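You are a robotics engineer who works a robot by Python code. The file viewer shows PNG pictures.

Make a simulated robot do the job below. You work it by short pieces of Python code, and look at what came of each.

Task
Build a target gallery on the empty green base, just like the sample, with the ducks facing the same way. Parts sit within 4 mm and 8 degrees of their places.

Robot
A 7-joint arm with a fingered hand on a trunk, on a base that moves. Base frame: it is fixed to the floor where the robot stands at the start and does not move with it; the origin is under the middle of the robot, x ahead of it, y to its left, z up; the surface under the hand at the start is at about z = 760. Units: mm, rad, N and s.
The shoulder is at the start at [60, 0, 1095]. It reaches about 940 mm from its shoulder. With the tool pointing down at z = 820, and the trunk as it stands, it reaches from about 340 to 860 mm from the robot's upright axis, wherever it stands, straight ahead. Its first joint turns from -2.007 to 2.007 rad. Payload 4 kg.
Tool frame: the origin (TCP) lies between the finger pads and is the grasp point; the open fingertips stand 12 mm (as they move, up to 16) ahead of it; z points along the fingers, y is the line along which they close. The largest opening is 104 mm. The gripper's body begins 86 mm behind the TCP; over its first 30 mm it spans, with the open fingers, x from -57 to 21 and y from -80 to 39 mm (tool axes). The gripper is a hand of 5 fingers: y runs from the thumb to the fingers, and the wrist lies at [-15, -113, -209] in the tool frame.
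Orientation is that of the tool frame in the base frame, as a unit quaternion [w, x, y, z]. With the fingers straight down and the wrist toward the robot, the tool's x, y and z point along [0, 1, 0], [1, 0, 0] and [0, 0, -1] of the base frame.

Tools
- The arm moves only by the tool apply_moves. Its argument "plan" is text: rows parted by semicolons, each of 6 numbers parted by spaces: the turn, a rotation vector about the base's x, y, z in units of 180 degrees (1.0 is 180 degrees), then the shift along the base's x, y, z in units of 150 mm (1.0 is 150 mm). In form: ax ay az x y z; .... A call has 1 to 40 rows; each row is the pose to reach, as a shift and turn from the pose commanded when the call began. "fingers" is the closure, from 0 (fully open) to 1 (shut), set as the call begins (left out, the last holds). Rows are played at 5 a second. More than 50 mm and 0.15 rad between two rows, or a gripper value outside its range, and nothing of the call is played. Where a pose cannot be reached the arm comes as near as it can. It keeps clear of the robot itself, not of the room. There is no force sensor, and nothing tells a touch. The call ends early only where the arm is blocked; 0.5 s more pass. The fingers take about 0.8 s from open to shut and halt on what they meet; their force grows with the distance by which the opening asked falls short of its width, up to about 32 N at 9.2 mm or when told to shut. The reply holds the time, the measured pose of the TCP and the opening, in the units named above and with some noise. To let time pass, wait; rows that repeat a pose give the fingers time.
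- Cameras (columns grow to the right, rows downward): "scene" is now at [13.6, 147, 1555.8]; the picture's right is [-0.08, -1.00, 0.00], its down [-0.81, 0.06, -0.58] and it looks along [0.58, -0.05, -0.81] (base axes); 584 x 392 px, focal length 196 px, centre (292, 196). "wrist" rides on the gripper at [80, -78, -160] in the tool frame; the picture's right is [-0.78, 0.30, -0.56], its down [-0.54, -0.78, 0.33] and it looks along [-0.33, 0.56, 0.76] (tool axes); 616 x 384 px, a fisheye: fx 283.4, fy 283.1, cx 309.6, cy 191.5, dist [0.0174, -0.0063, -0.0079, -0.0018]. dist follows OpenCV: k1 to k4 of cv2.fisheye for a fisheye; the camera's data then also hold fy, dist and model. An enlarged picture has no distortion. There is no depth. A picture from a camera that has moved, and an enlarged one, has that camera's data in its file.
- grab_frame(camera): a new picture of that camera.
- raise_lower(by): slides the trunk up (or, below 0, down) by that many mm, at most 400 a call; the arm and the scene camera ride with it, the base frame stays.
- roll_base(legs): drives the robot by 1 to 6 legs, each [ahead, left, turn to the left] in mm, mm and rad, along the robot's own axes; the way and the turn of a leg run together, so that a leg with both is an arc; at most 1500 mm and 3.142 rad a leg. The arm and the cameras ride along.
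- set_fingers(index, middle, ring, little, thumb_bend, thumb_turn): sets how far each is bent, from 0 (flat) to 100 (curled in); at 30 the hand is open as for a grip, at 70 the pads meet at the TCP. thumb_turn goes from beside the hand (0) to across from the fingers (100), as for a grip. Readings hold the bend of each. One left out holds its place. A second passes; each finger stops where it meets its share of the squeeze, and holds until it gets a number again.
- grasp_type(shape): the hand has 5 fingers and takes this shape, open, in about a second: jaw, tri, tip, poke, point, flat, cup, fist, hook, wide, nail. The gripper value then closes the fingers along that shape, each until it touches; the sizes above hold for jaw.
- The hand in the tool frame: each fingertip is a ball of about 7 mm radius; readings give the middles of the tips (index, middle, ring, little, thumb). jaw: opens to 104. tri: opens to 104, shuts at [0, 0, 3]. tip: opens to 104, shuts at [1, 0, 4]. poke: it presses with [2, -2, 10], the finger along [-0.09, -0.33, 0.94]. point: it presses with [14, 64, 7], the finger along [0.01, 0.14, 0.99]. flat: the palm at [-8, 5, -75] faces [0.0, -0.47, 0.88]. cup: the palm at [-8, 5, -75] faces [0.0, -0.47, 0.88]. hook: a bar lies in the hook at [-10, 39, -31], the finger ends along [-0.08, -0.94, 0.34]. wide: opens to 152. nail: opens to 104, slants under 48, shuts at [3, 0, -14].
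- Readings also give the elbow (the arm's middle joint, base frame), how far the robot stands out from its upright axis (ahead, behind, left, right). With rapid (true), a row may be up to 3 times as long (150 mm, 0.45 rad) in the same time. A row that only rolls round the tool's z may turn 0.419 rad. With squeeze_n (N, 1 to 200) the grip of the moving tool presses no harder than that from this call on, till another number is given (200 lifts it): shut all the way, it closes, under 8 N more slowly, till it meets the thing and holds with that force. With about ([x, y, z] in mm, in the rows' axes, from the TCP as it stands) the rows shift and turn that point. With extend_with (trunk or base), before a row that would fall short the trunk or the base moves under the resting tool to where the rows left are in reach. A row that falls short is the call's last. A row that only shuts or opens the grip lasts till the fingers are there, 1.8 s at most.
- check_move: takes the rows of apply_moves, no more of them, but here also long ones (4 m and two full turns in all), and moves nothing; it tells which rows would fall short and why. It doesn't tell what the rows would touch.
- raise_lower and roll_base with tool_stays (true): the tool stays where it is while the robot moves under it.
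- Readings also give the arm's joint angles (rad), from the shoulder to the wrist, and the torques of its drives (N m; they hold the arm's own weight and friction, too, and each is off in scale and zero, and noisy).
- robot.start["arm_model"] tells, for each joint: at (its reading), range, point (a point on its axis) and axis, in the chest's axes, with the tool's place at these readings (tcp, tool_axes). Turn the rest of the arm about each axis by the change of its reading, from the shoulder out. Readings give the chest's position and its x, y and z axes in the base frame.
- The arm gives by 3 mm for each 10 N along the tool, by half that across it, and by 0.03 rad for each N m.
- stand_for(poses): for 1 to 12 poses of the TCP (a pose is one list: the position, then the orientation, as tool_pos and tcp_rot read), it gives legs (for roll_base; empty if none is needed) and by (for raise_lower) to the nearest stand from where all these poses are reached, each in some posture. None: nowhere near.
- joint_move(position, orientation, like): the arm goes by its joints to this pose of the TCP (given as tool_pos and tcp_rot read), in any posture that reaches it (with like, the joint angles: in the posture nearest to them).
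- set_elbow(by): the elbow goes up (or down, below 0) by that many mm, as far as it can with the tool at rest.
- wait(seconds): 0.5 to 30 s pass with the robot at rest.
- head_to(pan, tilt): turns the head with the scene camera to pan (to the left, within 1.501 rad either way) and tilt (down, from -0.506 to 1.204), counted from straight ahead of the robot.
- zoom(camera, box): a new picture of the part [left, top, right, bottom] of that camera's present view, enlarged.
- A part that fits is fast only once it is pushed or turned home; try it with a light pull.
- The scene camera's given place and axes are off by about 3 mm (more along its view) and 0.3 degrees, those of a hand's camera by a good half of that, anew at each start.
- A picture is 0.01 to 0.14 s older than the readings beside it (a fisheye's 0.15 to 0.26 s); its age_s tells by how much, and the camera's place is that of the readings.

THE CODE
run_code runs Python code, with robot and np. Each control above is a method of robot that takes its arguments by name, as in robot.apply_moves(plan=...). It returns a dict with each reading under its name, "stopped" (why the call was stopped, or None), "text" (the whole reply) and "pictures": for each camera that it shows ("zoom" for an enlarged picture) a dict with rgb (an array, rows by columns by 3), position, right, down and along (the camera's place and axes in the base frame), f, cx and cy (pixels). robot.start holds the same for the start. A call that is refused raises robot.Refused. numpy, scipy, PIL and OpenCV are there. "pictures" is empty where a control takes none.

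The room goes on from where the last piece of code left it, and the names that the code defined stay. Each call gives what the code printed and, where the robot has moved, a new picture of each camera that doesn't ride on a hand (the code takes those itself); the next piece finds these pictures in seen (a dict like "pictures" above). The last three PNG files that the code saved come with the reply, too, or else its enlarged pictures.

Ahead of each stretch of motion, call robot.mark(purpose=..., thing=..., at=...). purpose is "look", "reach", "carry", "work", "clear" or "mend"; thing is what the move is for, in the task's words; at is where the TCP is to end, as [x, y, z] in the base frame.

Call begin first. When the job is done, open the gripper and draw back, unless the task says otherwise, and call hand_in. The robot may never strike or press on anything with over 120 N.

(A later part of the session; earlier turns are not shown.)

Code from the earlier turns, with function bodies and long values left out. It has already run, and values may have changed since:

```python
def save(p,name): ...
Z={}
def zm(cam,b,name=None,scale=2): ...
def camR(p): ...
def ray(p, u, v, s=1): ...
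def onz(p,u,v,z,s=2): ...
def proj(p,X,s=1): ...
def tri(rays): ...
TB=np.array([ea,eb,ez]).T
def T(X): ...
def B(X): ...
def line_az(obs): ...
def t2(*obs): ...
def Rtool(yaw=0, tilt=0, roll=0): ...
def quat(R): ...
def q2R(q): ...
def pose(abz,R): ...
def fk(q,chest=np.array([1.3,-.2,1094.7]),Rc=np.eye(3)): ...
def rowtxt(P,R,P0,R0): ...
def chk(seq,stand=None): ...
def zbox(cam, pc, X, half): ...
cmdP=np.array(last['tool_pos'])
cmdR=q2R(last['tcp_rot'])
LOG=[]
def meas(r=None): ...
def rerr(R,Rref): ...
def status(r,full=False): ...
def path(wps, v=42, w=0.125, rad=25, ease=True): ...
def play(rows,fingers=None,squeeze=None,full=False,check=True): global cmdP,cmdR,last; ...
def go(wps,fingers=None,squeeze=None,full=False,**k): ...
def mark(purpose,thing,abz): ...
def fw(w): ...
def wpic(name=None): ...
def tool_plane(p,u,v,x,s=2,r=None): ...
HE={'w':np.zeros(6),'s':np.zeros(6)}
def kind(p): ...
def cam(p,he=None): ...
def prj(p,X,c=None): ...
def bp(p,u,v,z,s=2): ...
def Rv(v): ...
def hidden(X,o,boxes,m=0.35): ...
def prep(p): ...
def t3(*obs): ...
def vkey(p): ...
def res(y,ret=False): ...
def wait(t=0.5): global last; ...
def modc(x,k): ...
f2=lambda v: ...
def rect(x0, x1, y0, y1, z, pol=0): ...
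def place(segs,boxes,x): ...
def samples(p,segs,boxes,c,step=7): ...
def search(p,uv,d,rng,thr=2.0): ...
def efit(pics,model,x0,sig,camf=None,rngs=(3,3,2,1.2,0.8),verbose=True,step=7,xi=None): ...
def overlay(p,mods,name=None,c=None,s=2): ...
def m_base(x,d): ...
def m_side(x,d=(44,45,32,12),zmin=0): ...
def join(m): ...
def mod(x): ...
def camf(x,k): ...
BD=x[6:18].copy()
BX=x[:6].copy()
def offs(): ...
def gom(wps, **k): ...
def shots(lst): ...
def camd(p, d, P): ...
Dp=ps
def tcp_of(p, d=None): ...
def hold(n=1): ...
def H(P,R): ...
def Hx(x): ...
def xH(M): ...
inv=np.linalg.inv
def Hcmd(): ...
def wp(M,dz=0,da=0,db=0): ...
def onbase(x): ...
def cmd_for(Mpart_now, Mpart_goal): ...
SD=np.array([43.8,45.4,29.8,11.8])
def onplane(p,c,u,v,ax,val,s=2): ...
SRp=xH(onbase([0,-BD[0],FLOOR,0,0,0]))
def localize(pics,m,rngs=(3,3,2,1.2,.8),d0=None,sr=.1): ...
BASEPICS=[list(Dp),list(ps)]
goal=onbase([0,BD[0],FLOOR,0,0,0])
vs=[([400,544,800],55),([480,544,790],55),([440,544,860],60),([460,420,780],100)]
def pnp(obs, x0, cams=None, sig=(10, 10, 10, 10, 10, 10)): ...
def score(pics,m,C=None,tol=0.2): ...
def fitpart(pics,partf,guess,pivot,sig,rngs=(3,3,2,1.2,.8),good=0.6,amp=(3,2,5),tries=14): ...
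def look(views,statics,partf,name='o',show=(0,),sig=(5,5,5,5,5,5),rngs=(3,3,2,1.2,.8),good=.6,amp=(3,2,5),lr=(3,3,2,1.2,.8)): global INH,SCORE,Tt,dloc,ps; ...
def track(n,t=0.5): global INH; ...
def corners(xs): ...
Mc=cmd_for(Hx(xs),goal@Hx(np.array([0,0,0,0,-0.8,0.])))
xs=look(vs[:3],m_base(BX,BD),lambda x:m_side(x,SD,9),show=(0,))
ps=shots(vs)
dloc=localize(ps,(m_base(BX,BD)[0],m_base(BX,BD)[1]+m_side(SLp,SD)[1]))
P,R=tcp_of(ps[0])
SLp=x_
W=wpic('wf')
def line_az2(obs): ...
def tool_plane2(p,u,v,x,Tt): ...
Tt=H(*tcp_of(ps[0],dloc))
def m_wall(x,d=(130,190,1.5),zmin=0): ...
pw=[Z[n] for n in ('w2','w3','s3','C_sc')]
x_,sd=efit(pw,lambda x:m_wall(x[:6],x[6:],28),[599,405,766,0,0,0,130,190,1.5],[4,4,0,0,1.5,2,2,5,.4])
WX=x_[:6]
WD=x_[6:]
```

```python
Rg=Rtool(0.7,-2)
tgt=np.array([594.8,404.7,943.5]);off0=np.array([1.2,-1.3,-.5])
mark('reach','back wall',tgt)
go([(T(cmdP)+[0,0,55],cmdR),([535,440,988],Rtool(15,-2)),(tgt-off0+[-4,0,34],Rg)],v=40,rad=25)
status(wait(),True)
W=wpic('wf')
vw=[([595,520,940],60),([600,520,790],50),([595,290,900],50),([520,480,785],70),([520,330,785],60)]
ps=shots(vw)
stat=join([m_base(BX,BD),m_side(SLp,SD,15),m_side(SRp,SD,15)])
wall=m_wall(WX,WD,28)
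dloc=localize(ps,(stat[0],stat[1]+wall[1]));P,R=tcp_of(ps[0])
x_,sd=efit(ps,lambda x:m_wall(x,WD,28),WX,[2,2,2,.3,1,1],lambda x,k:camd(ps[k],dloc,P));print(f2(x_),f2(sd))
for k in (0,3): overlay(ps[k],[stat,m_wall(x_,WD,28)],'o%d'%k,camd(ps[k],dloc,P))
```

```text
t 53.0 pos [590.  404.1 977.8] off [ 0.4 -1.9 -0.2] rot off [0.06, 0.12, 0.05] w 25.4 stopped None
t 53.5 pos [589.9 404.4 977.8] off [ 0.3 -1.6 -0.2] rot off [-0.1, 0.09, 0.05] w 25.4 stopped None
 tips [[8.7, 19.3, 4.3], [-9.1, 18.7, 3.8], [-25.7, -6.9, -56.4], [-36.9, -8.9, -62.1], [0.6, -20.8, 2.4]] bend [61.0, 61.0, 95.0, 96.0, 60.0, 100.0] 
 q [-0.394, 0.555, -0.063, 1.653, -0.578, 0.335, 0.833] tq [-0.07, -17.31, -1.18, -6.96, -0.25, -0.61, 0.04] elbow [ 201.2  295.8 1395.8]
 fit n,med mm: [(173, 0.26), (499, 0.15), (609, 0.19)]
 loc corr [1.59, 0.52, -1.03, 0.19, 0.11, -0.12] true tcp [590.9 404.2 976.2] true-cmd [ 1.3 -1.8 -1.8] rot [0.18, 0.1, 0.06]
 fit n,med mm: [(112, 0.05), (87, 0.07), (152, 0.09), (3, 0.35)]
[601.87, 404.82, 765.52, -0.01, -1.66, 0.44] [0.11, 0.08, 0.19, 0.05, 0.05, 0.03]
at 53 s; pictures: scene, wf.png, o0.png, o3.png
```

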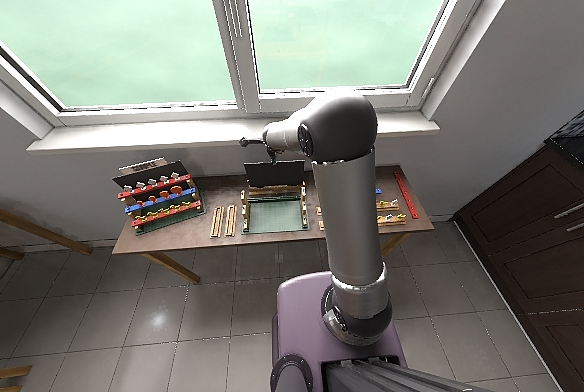

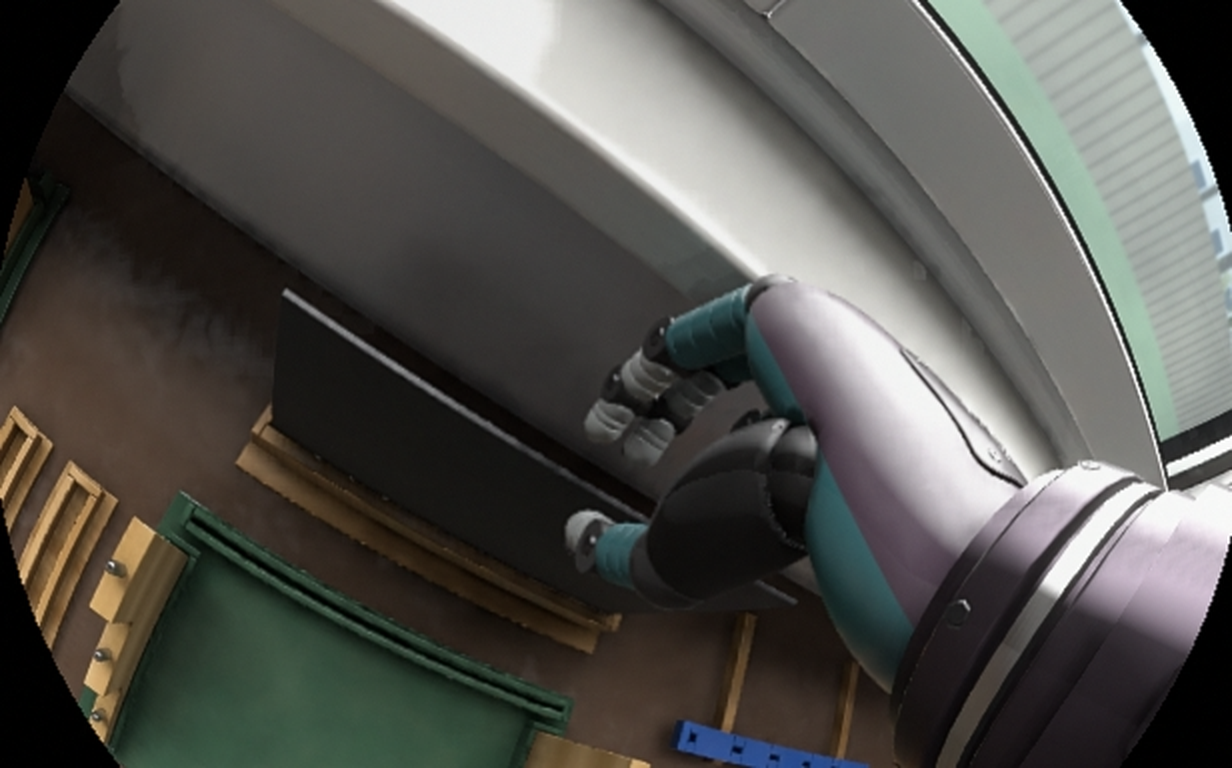

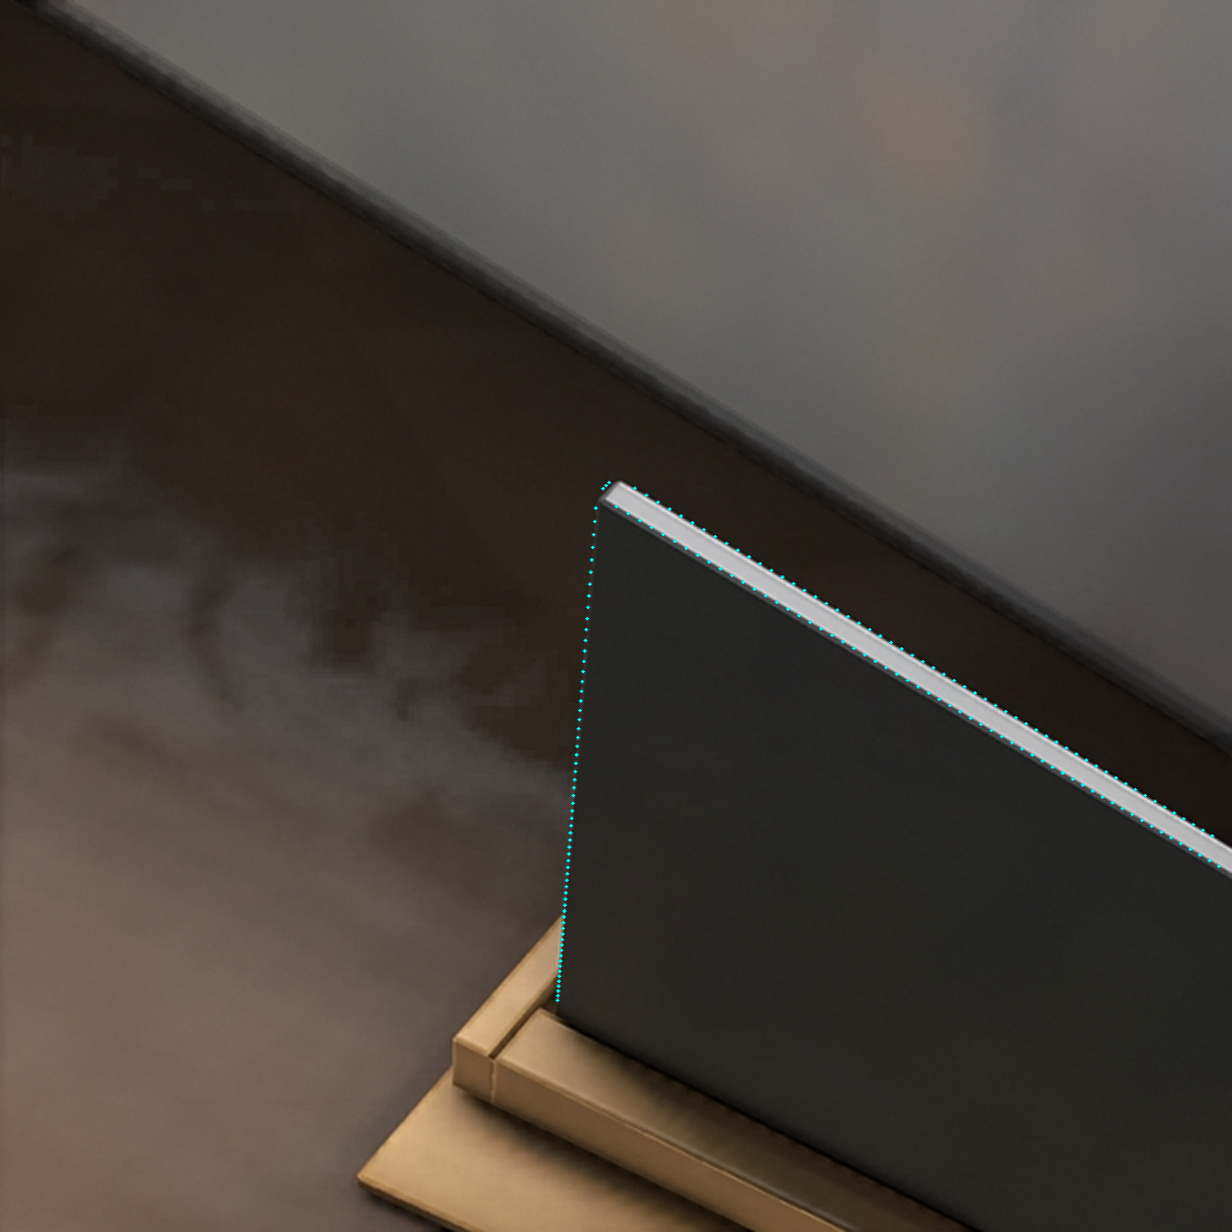

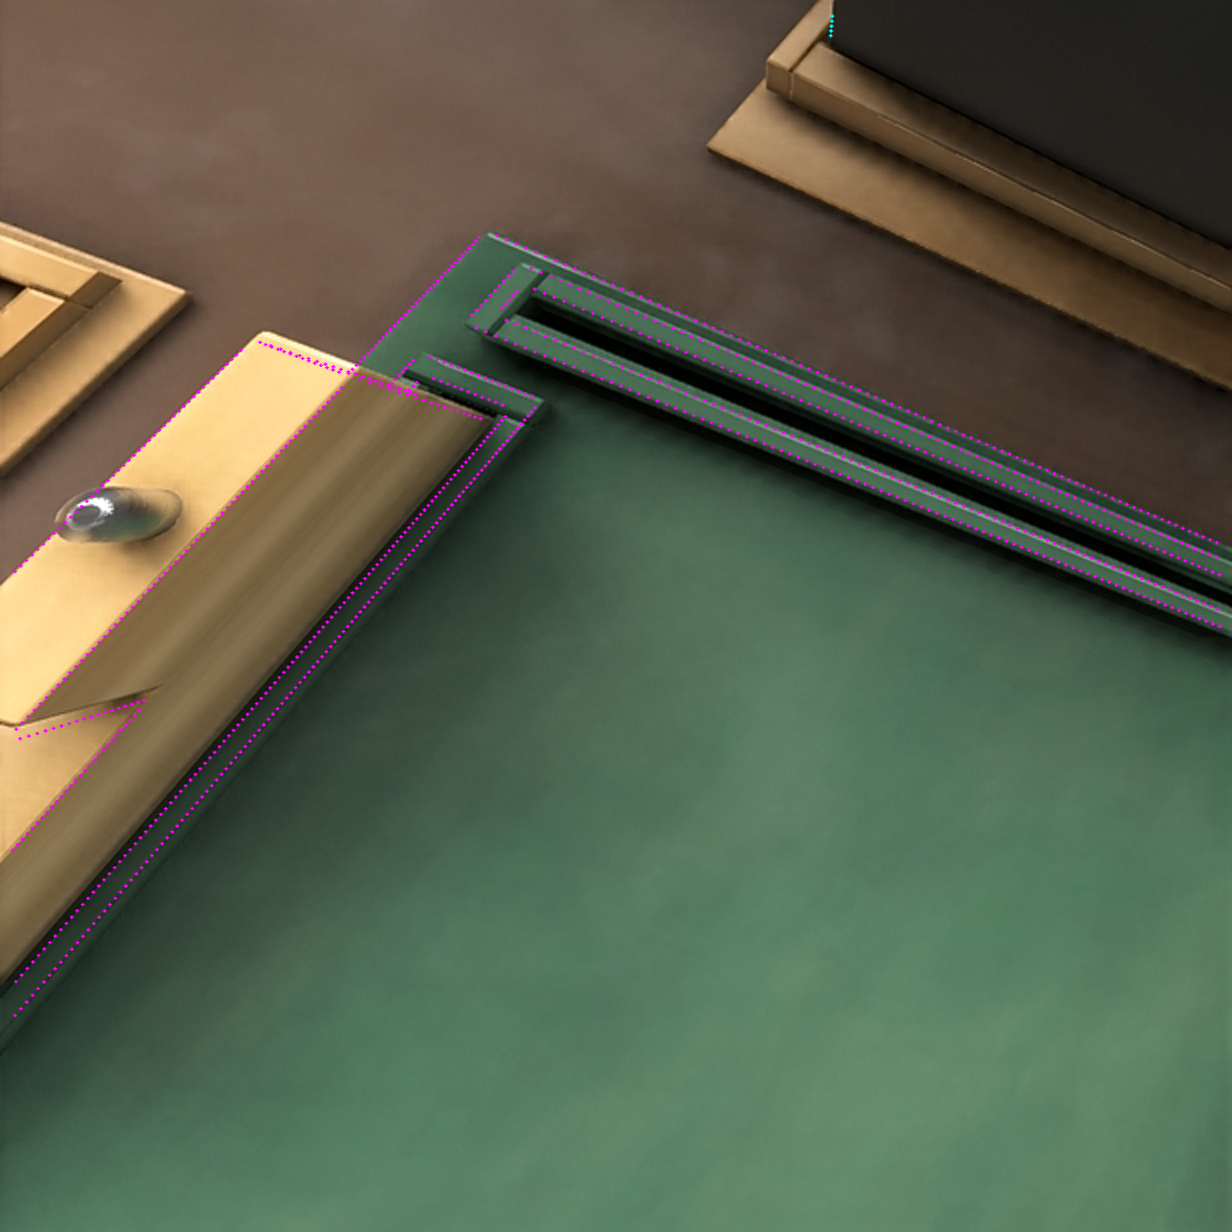

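```python
WX=x_.copy();psW=list(ps)
groups=[[Z[n] for n in ('C_f','C_b')],[Z[n] for n in ('w2','A_br','w4')],Dp[1:],BASEPICS[1][1:3],[Z['rackview']],[BASEPICS[2][k] for k in (0,1,3)],psW[3:]+[psW[1]]]
pics=sum(groups,[]);grp=sum([[i]*len(g) for i,g in enumerate(groups)],[]);ng=len(groups)
x0=np.r_[BX,BD,np.zeros(6),np.zeros(6*ng)];xi=x0.copy();xi[18:24]=HE['w']
for i,g in enumerate(groups): xi[24+6*i:30+6*i]=localize(g,m_base(BX,BD))
sg=np.r_[[5,5,5,0,0,1],[2]*11,[.5],[.15,.15,.15,1.7,1.7,2],[.9,.9,.9,.12,.12,.12]*ng]
PT=[tcp_of(g[0])[0] for g in groups]
def camf(x,k):
    R,o=cam(pics[k],x[18:24]);d=x[24+6*grp[k]:30+6*grp[k]];Q=Rv(d[3:]);P=PT[grp[k]];return Q@R,P+Q@(o-P)+d[:3]
x,sd=efit(pics,lambda x:m_base(x[:6],x[6:18]),x0,sg,camf,rngs=(1.5,1.2,.8,.6),step=10,xi=xi)
for a_ in [(0,6),(6,18),(18,24)]+[(24+6*i,30+6*i) for i in range(ng)]: print(f2(x[a_[0]:a_[1]]),f2(sd[a_[0]:a_[1]]))
print(f2(BX),f2(BD),f2(HE['w']))
overlay(pics[-3],[m_base(x[:6],x[6:18])],'o0',camf(x,len(pics)-3));
```

```text
fit n,med mm: [(342, 0.1), (632, 0.26)]
 loc corr [0.21, -0.46, -0.92, 0.0, -0.11, 0.0] true tcp [466.  615.2 951.7] true-cmd [-123.6  209.2  -26.3] rot [-1.94, 1.46, 89.3]
 fit n,med mm: [(84, 0.1), (556, 0.07), (216, 0.07)]
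 loc corr [0.34, 0.07, 0.69, 0.06, 0.03, -0.0] true tcp [ 484.    20.1 1061.9] true-cmd [-105.6 -385.9   83.9] rot [-0.24, 2.03, 18.63]
 fit n,med mm: [(616, 0.2), (337, 0.14)]
 loc corr [2.06, -1.19, -1.45, -0.07, -0.05, 0.1] true tcp [469.1 620.  873.5] true-cmd [-120.5  214.  -104.5] rot [-0.03, 0.39, 90.36]
 fit n,med mm: [(420, 0.15), (312, 0.1)]
 loc corr [0.45, -0.05, -0.8, 0.19, -0.1, -0.04] true tcp [463.8 677.9 875.1] true-cmd [-125.8  271.9 -102.9] rot [0.05, -0.26, 89.19]
 fit n,med mm: [(171, 0.17)]
 loc corr [0.46, 0.24, -0.17, 0.02, 0.03, -0.08] true tcp [475.8 285.2 900.8] true-cmd [-113.8 -120.8  -77.2] rot [0.33, -0.52, 88.58]
 fit n,med mm: [(261, 0.1), (383, 0.21), (568, 0.18)]
 loc corr [0.84, -1.27, -0.84, 0.02, 0.01, -0.1] true tcp [473.5 543.1 897.1] true-cmd [-116.1  137.1  -80.9] rot [0.93, 0.76, 88.99]
 fit n,med mm: [(487, 0.2), (585, 0.16), (172, 0.26)]
 loc corr [1.76, 0.77, -1.05, 0.13, 0.16, -0.12] true tcp [591.1 404.5 976.2] true-cmd [ 1.5 -1.5 -1.8] rot [0.13, 0.15, 0.05]
 fit n,med mm: [(244, 0.06), (522, 0.07), (59, 0.17), (383, 0.1), (144, 0.06), (482, 0.07), (248, 0.08), (324, 0.07), (248, 0.05), (124, 0.18), (199, 0.09), (326, 0.05), (379, 0.11), (339, 0.14), (372, 0.08), (110, 0.16)]
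[437.93, 416.45, 766.56, 0.0, 0.0, -0.05] [0.64, 0.66, 1.87, 0.0, 0.0, 0.1]
[128.06, 71.48, 11.13, 15.75, 85.3, 135.34, 6.64, 23.57, -78.93, 96.68, 149.28, 2.9] [0.25, 0.15, 0.03, 0.1, 0.18, 0.27, 0.02, 0.15, 0.18, 0.21, 0.28, 0.01]
[-0.01, -0.04, -0.03, -1.61, 0.93, -2.35] [0.08, 0.08, 0.09, 1.12, 0.87, 1.39]
[-0.43, -0.13, -0.23, -0.06, -0.04, 0.09] [0.49, 0.47, 0.4, 0.08, 0.09, 0.05]
[-0.23, -0.27, 0.94, 0.02, 0.05, 0.01] [0.74, 0.76, 0.61, 0.09, 0.08, 0.05]
[1.14, -0.73, -0.6, -0.05, -0.06, 0.11] [0.45, 0.44, 0.39, 0.09, 0.09, 0.05]
[-0.31, 0.06, 0.2, 0.23, 0.03, 0.0] [0.5, 0.49, 0.42, 0.09, 0.09, 0.05]
[-0.22, 0.86, -0.01, 0.05, 0.03, -0.05] [0.6, 0.62, 0.54, 0.12, 0.11, 0.07]
[-0.04, -0.46, -0.21, -0.12, -0.02, -0.07] [0.44, 0.43, 0.38, 0.07, 0.09, 0.05]
[0.14, 0.66, -0.07, 0.02, 0.01, -0.06] [0.76, 0.77, 0.58, 0.1, 0.1, 0.05]
[439.21, 416.42, 767.35, 0.0, 0.0, -0.1] [128.08, 71.56, 11.34, 15.35, 85.2, 135.63, 6.57, 23.3, -78.8, 96.64, 149.64, 3.16] [-0.13, 0.0, -0.12, -0.8, -0.2, -2.5]
at 53 s; pictures: o0.png
```

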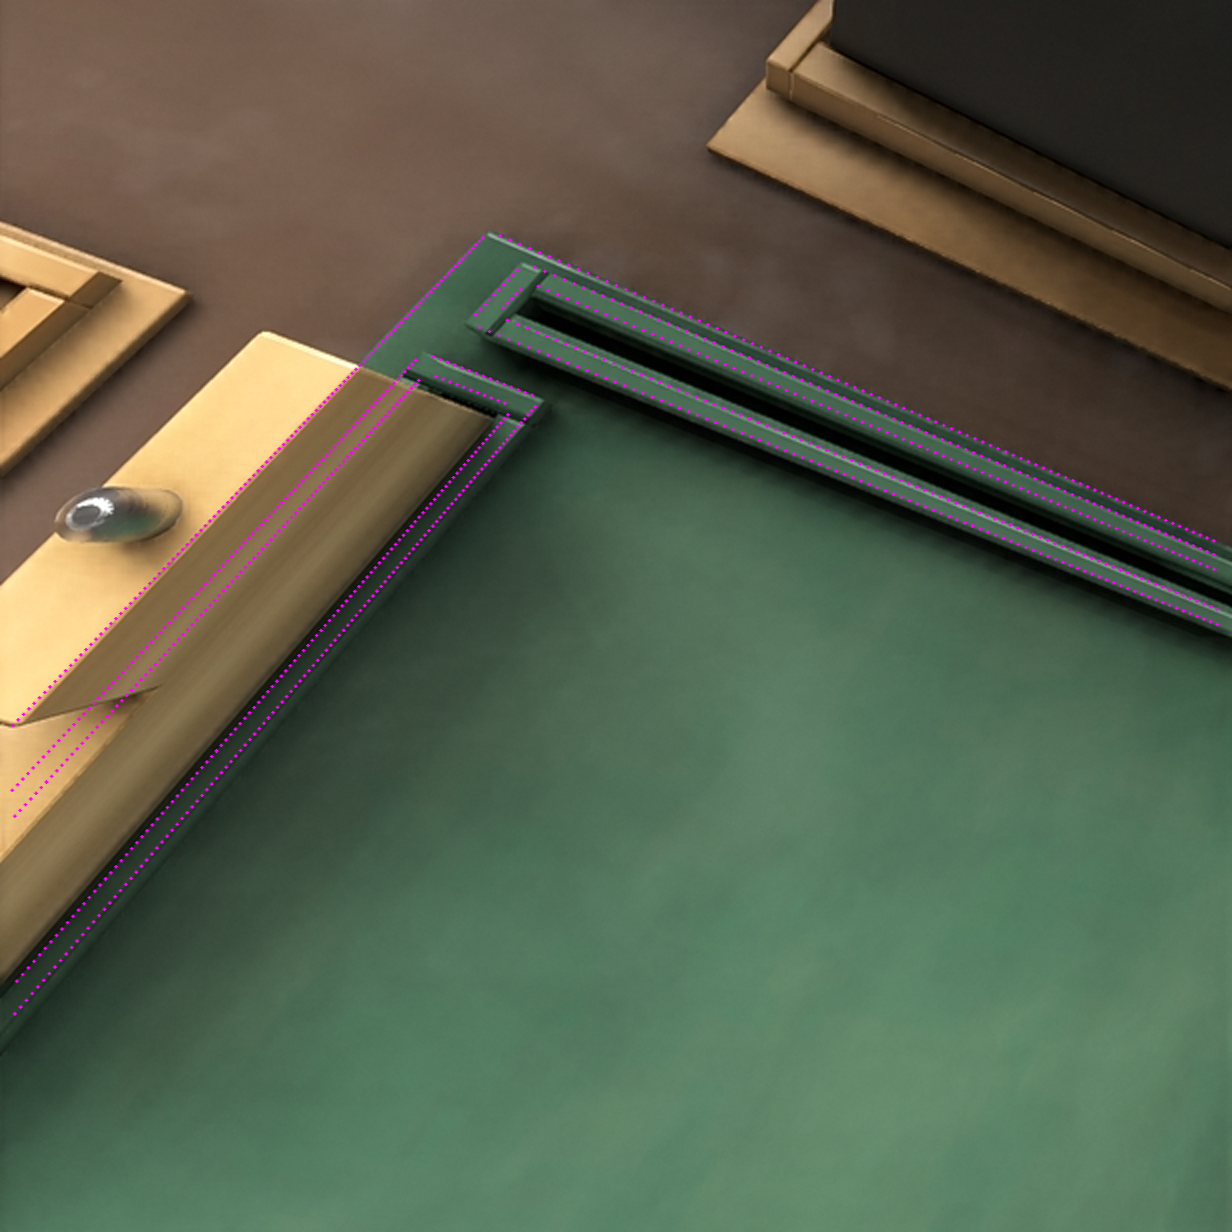

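```python
BX=x[:6].copy();BD=x[6:18].copy();HE['w']=x[18:24].copy();FLOOR=2.1
SLp=xH(onbase([0,BD[0],FLOOR,0,0,0]));SRp=xH(onbase([0,-BD[0],FLOOR,0,0,0]))
def statics():
    b=m_base(BX,BD);return b[0],b[1]+m_side(SLp,SD)[1]+m_side(SRp,SD)[1]
ps=psW;dloc=localize(ps,(statics()[0],statics()[1]+wall[1]));P,R=tcp_of(ps[0])
WX,sd=efit(ps,lambda x:m_wall(x,WD,28),WX,[2,2,2,.3,1,1],lambda x,k:camd(ps[k],dloc,P));print(f2(WX))
g=(Hx(WX)@[0,0,WD[1]-13,1])[:3];print(g)
Tt=H(*tcp_of(ps[0],dloc))
Mg=H(g,TB.T@Rtool(WX[5],-3))
Mc=H(T(cmdP)+g-Tt[:3,3]+[0,0,-.7],TB.T@Rtool(WX[5],-3))
go([wp(Mc,22),wp(Mc)],v=15,rad=6)
play(hold(1),fingers=1,squeeze=9)
status(wait(),True)
INH=inv(Mg)@Hx(WX)
vw=[([595,520,940],60),([600,520,790],50),([595,290,900],50),([520,480,785],70),([520,330,785],60)]
xs=look(vw,statics(),lambda x:m_wall(x,WD,28),show=(0,),good=.5,amp=(1,2,2))
zm('wrist',zbox('wrist',wpic(),T(cmdP),40),'g1')
```

```text
fit n,med mm: [(100, 0.21), (317, 0.12), (375, 0.07)]
 loc corr [2.31, 0.87, -0.9, -0.06, 0.34, -0.11] true tcp [591.6 404.6 976.3] true-cmd [ 2.  -1.4 -1.7] rot [-0.07, 0.32, 0.07]
 fit n,med mm: [(112, 0.05), (87, 0.07), (151, 0.09), (3, 0.36)]
[601.43, 404.98, 764.64, -0.14, -1.54, 0.47]
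[596.7 405.4 942.3]
t 55.0 pos [595.2 404.9 942.8] off [ 0.6 -2.  -0.5] rot off [-0.32, -0.01, -0.14] w 25.4 stopped None
t 56.6 pos [595.2 405.1 942.4] off [ 0.6 -1.8 -0.9] rot off [-0.32, -0.01, -0.14] w 0.0 stopped None
t 57.1 pos [595.2 405.  942.4] off [ 0.6 -1.9 -0.9] rot off [-0.32, -0.01, -0.14] w 0.0 stopped None
 tips [[8.3, 6.3, 3.6], [-8.0, 6.1, 4.0], [-23.9, -7.2, -61.8], [-35.0, -6.9, -66.8], [-0.3, -8.5, 2.9]] bend [70.0, 70.0, 99.0, 100.0, 70.0, 100.0] 
 q [-0.487, 0.637, -0.18, 1.663, -0.625, 0.234, 0.941] tq [0.31, -18.33, -1.97, -6.93, -0.22, -0.49, 0.04] elbow [ 214.7  322.3 1376.2]
 part score 0.62 try 0
 in-hand change [0.08, -0.23, 1.57, 0.43, -0.08, 0.22] sd [0.1, 0.06, 0.19, 0.05, 0.05, 0.03]
 fit n,med mm: [(61, 0.05), (322, 0.08), (368, 0.08)]
 loc corr [1.77, 2.62, -2.53, -0.12, 0.43, -0.0] true tcp [597.5 407.4 939.9] true-cmd [ 2.9  0.5 -3.3] rot [-0.54, 0.35, -0.23]
 part [601.26, 405.04, 763.86, -0.26, -1.27, 0.47]
at 57 s; pictures: scene, o0.png, g1.png
```

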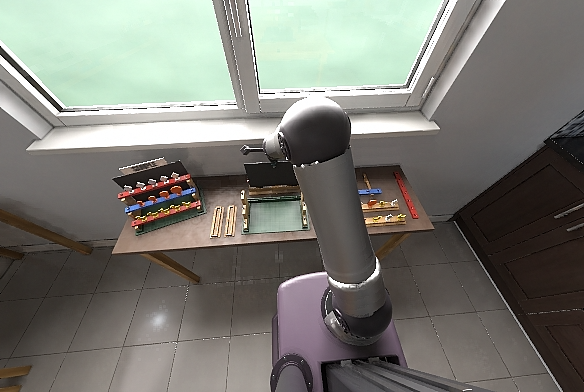

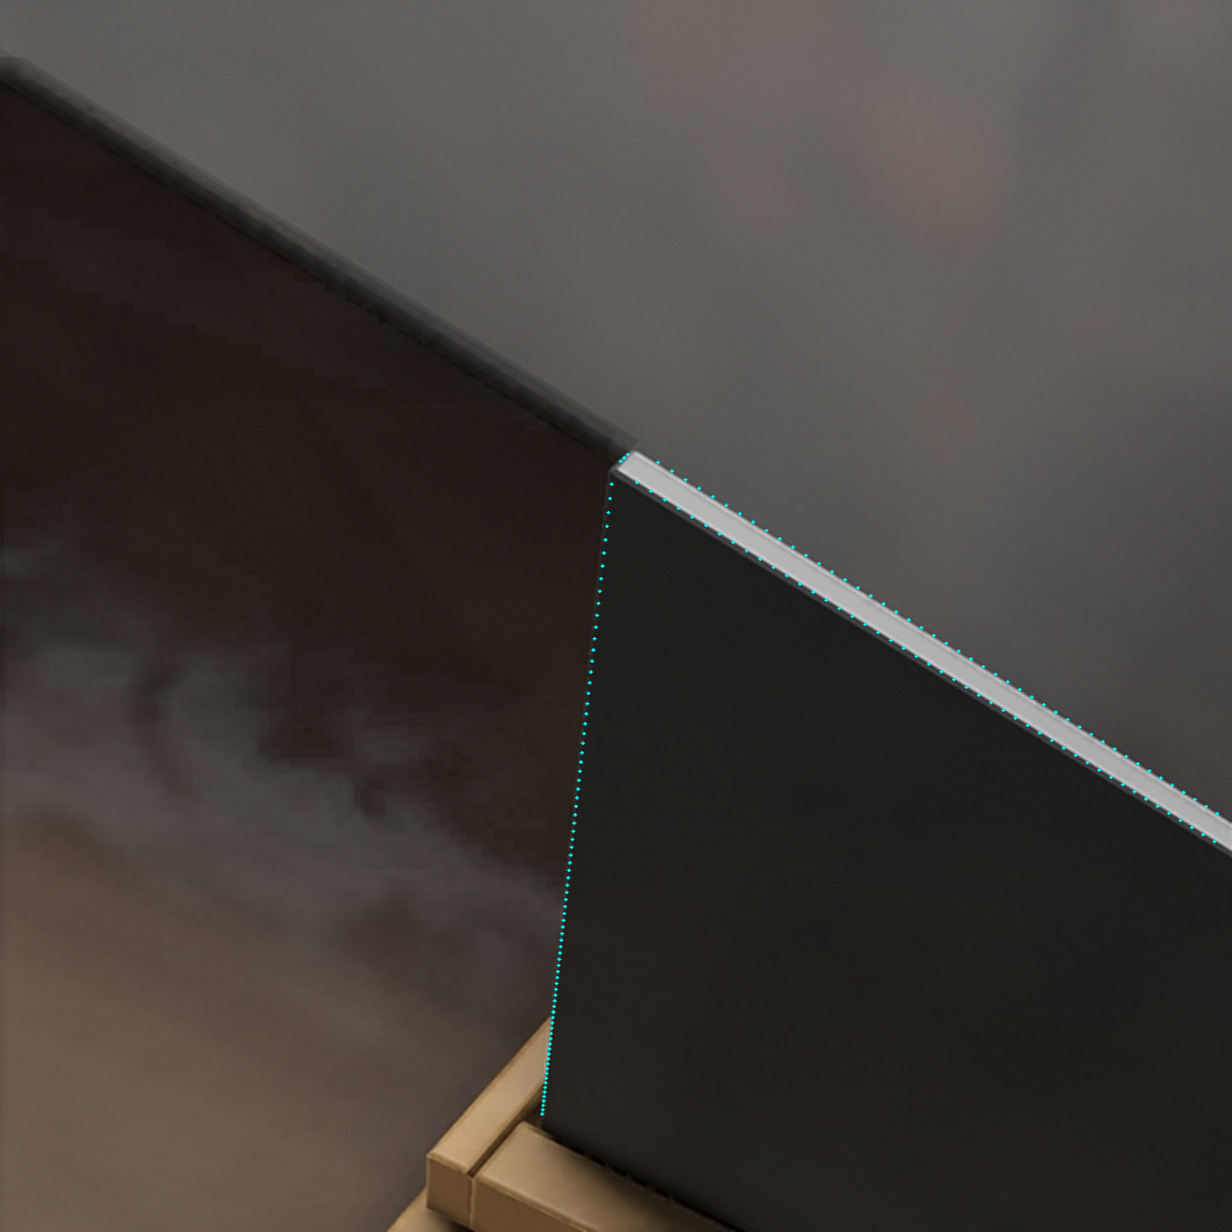

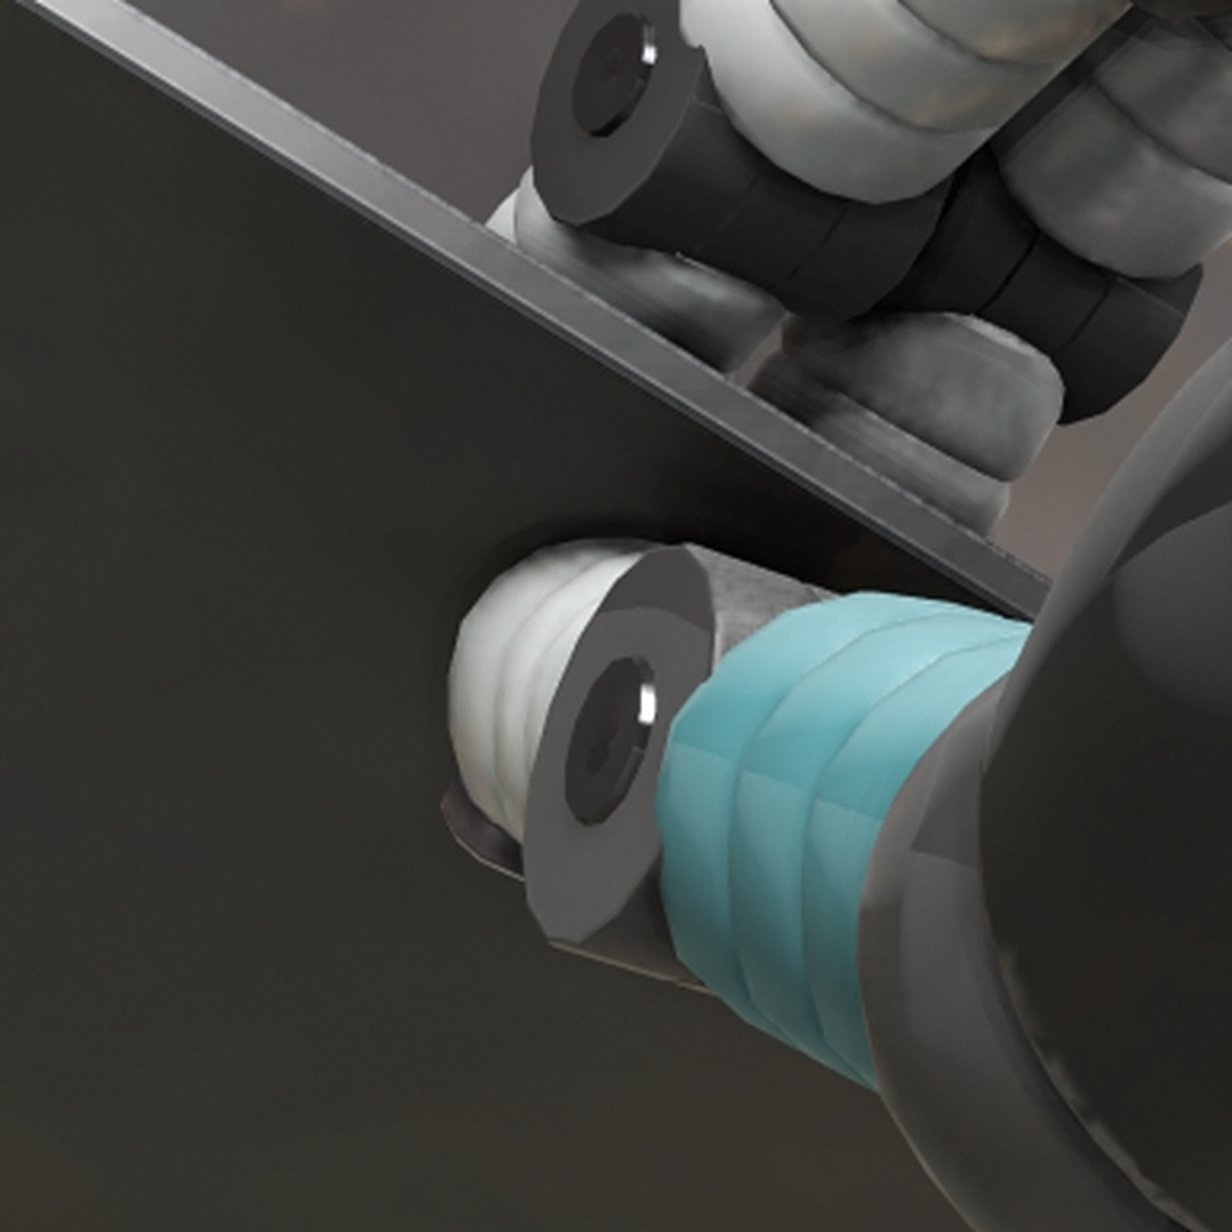

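```python
goal=onbase([BD[4],0,FLOOR,0,0,0]);print(xH(goal))
now=WX.copy()
Mc=cmd_for(Hx(now),goal);print(Mc[:3,3],rerr(TB@Mc[:3,:3],Rtool(0)))
mark('carry','back wall',Mc[:3,3])
go([wp(Hcmd(),40,-1),wp(Mc,36),wp(Mc,29)],v=16,rad=7)
status(wait(1),True)
W=wpic('wf')
vw=[([523,530,970],60),([523,520,795],50),([523,310,795],45),([523,420,795],70),([523,300,930],50)]
xs=look(vw,statics(),lambda x:m_wall(x,WD),show=(1,2),good=.5,amp=(1,2,3))
def corners(xs,L=130):
    M=inv(goal)@Hx(xs);return [f2((M@[0,s*L,0,1])[:3]) for s in (-1,1)]
print('err',f2(xs-xH(goal)),corners(xs))
```

```text
[523.2 416.4 768.7   0.    0.   -0.1]
[521.2 417.8 947.4] [ 0.1 -1.5 -0.1]
t 59.6 pos [522.8 417.1 977.6] off [ 1.6 -0.7  1.2] rot off [-0.29, -0.13, -0.18] w 0.0 stopped None
t 60.6 pos [522.8 417.  977.6] off [ 1.6 -0.8  1.2] rot off [-0.29, -0.13, -0.18] w 0.0 stopped None
 tips [[8.2, 3.5, 3.6], [-9.3, 4.2, 3.5], [-24.6, -4.4, -66.3], [-37.1, -5.5, -69.9], [-0.1, -3.4, 2.5]] bend [71.0, 71.0, 100.0, 100.0, 72.0, 100.0] 
 q [-0.593, 0.438, -0.188, 1.852, -0.707, 0.314, 1.073] tq [0.2, -14.77, -1.43, -6.71, -0.23, -0.45, 0.05] elbow [ 153.7  306.2 1409.4]
 part score 0.32 try 4
 in-hand change [2.31, 3.76, -6.58, 0.58, -0.01, 0.22] sd [0.1, 0.13, 0.38, 0.07, 0.04, 0.02]
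 fit n,med mm: [(16, 0.04), (244, 0.05), (269, 0.19), (236, 0.13)]
 loc corr [-0.19, 0.22, -0.46, -0.07, 0.04, 0.12] true tcp [522.3 418.5 975.5] true-cmd [ 1.1  0.6 -0.9] rot [-0.42, -0.28, -0.12]
 part [525.56, 420.68, 792.77, 0.59, -0.37, 0.26]
err [2.33, 4.31, 24.11, 0.59, -0.37, 0.31] [[3.03, -125.68, 22.78], [1.62, 134.31, 25.43]]
at 61 s; pictures: scene, wf.png, o1.png, o2.png
```

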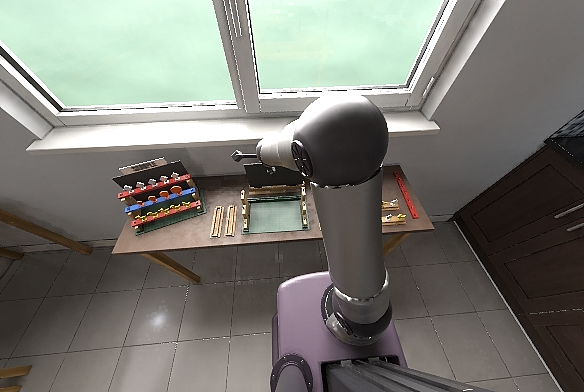

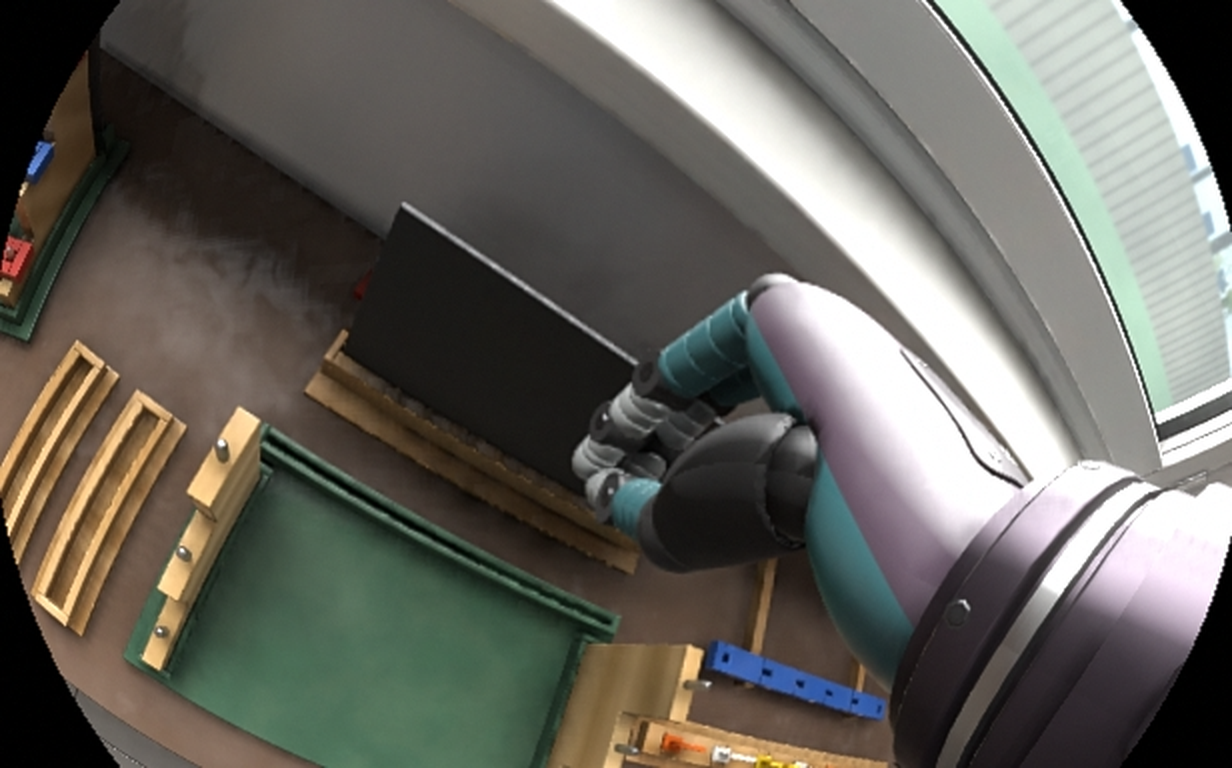

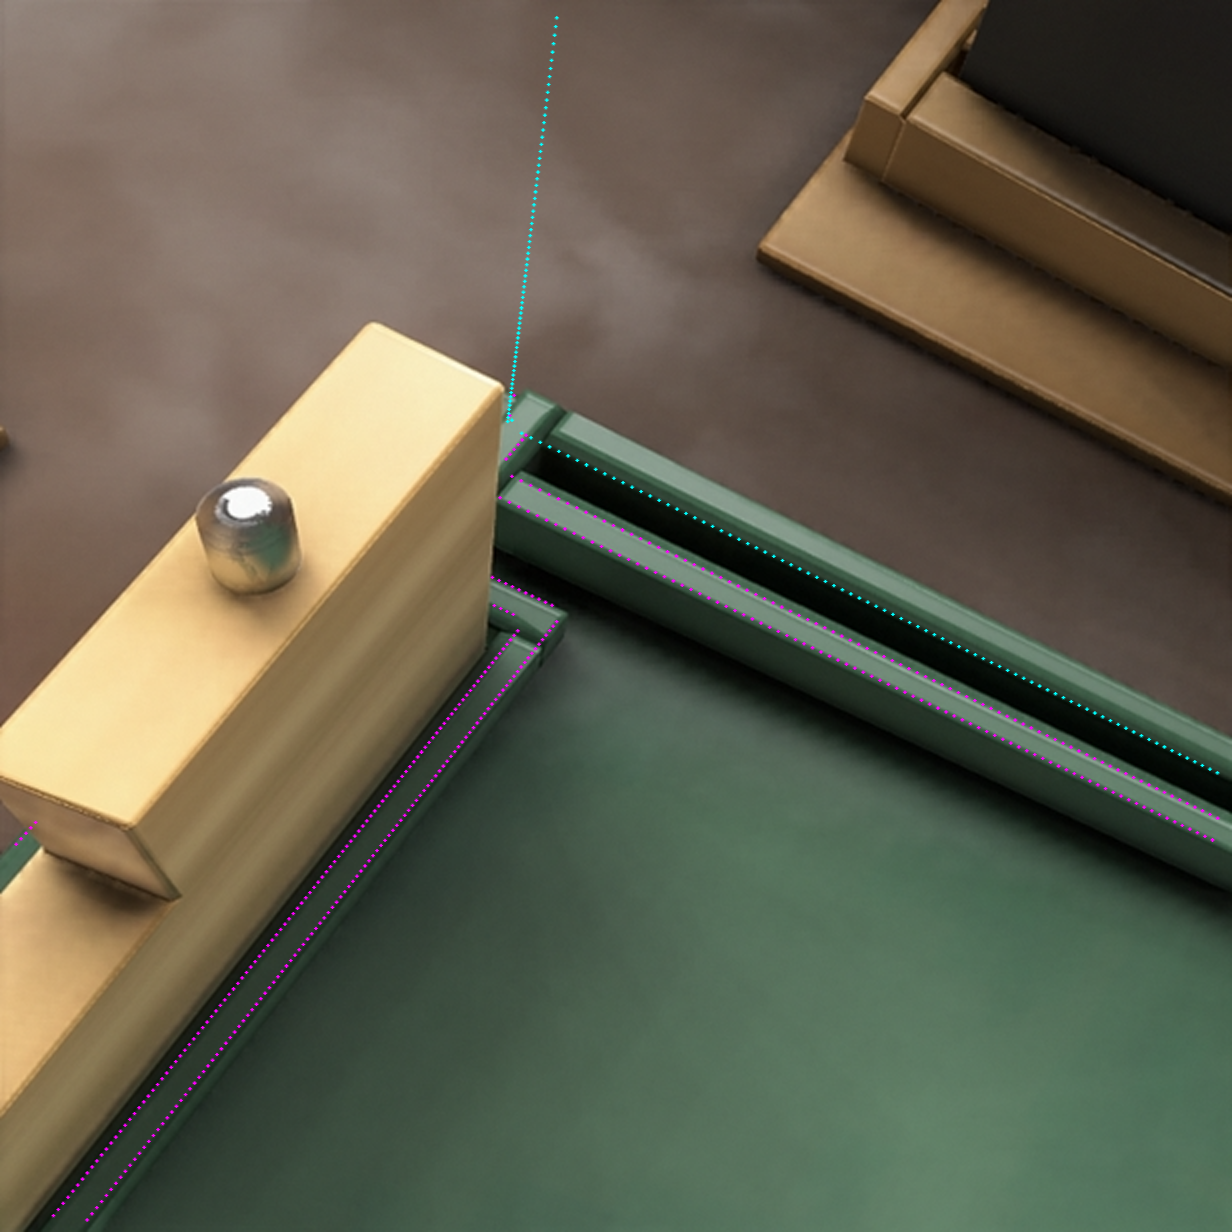

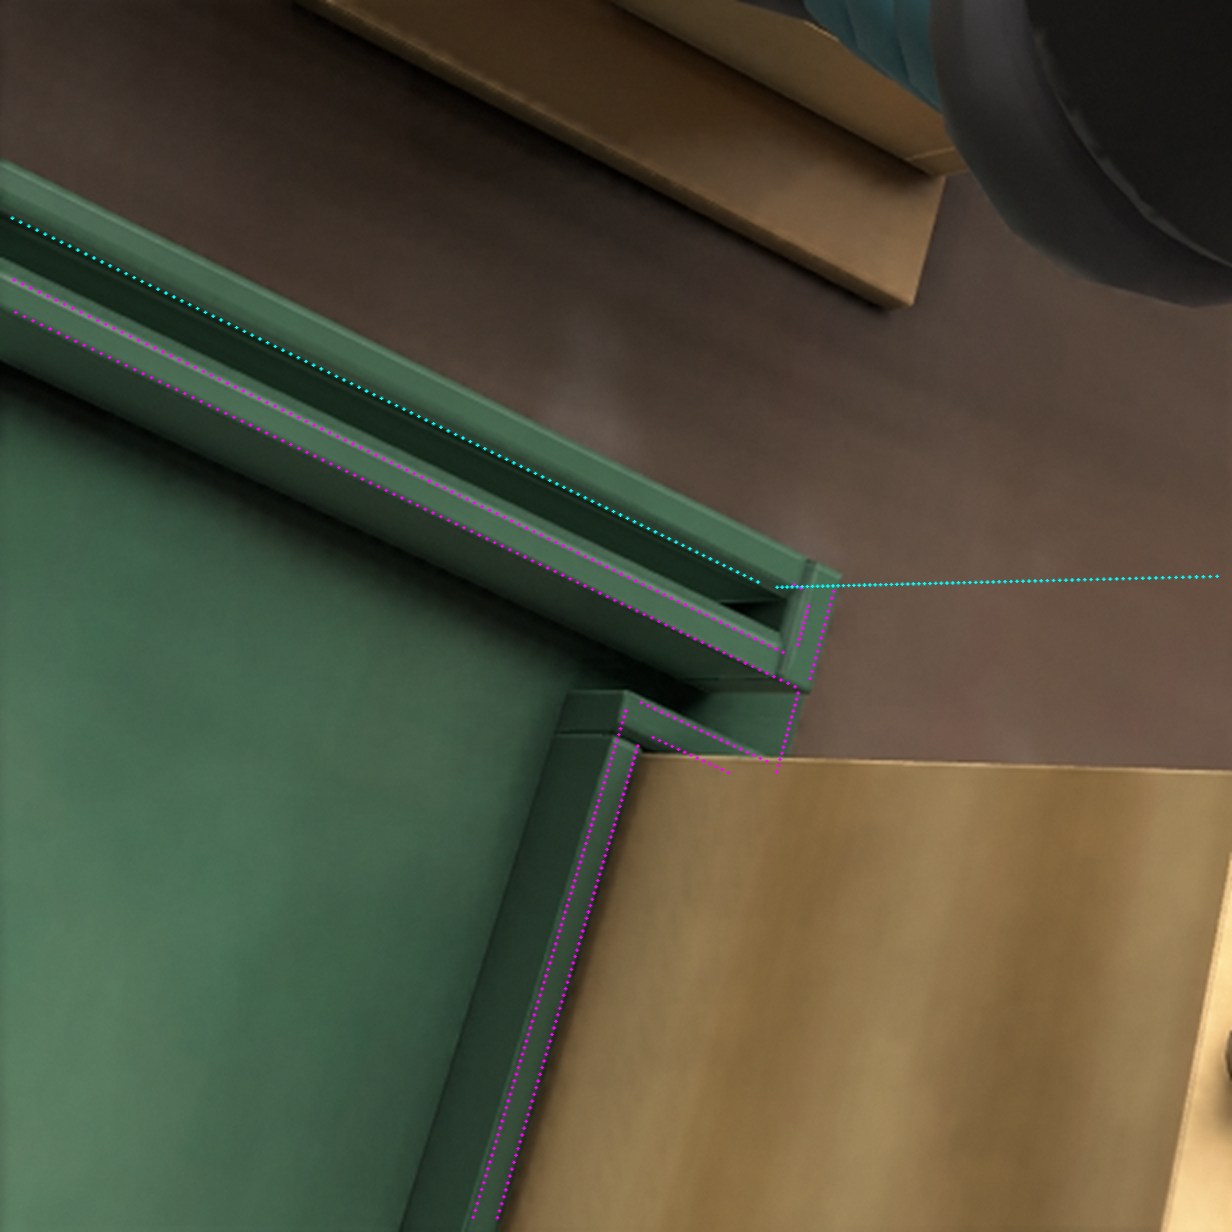

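```python
ps=shots([([595,520,940],50),([600,520,790],40),([595,440,940],50),([523,520,795],50),([523,310,795],45),([400,520,780],70),([600,280,790],30)])
dloc=localize(ps,statics());P,R=tcp_of(ps[0])
x_,sd=efit(ps,lambda x:m_wall(x,WD,28),WX,[2,2,2,.3,2,1],lambda x,k:camd(ps[k],dloc,P));print(f2(x_),f2(WX))
Z['h1']=ps[1];Z['h2']=psW[1]
overlay(ps[1],[m_wall(x_,WD,28)],'o1',camd(ps[1],dloc,P));overlay(ps[0],[m_wall(x_,WD,28)],'o0',camd(ps[0],dloc,P))
print('holder top corner',t3(('w2',540,975),('s3',942,660)),t3(('w2',661,928),('s3',957,616)))
for c,R_,r in LOG[-3:]: print(r['t'],r['joint torques'],r['bend'])
```

```text
fit n,med mm: [(32, 0.1), (336, 0.07), (377, 0.1), (182, 0.18), (20, 0.21)]
 loc corr [-0.65, -0.27, 1.04, -0.01, 0.08, 0.01] true tcp [521.8 418.  977. ] true-cmd [0.6 0.2 0.6] rot [-0.36, -0.24, -0.24]
 fit n,med mm: [(100, 0.03), (48, 0.06), (98, 0.0), (6, 0.09), (1, 0.05), (2, 0.22)]
[600.64, 404.93, 765.09, -0.39, -2.18, 0.35] [601.43, 404.98, 764.64, -0.14, -1.54, 0.47]
holder top corner (array([585.9, 265.5, 799.1]), array([1.6, 1.6])) (array([612.5, 266.6, 793.7]), array([0.8, 0.8]))
55.0 [-0.11, -17.34, -1.99, -6.34, -0.2, -0.6, 0.07] [61.0, 61.0, 95.0, 96.0, 60.0, 100.0]
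56.6 [-0.16, -17.88, -2.38, -6.85, -0.28, -0.6, 0.1] [70.0, 70.0, 97.0, 98.0, 71.0, 100.0]
59.6 [-0.44, -14.27, -1.65, -6.48, -0.35, -0.5, 0.09] [71.0, 71.0, 100.0, 100.0, 72.0, 100.0]
at 61 s; pictures: o1.png, o0.png
```

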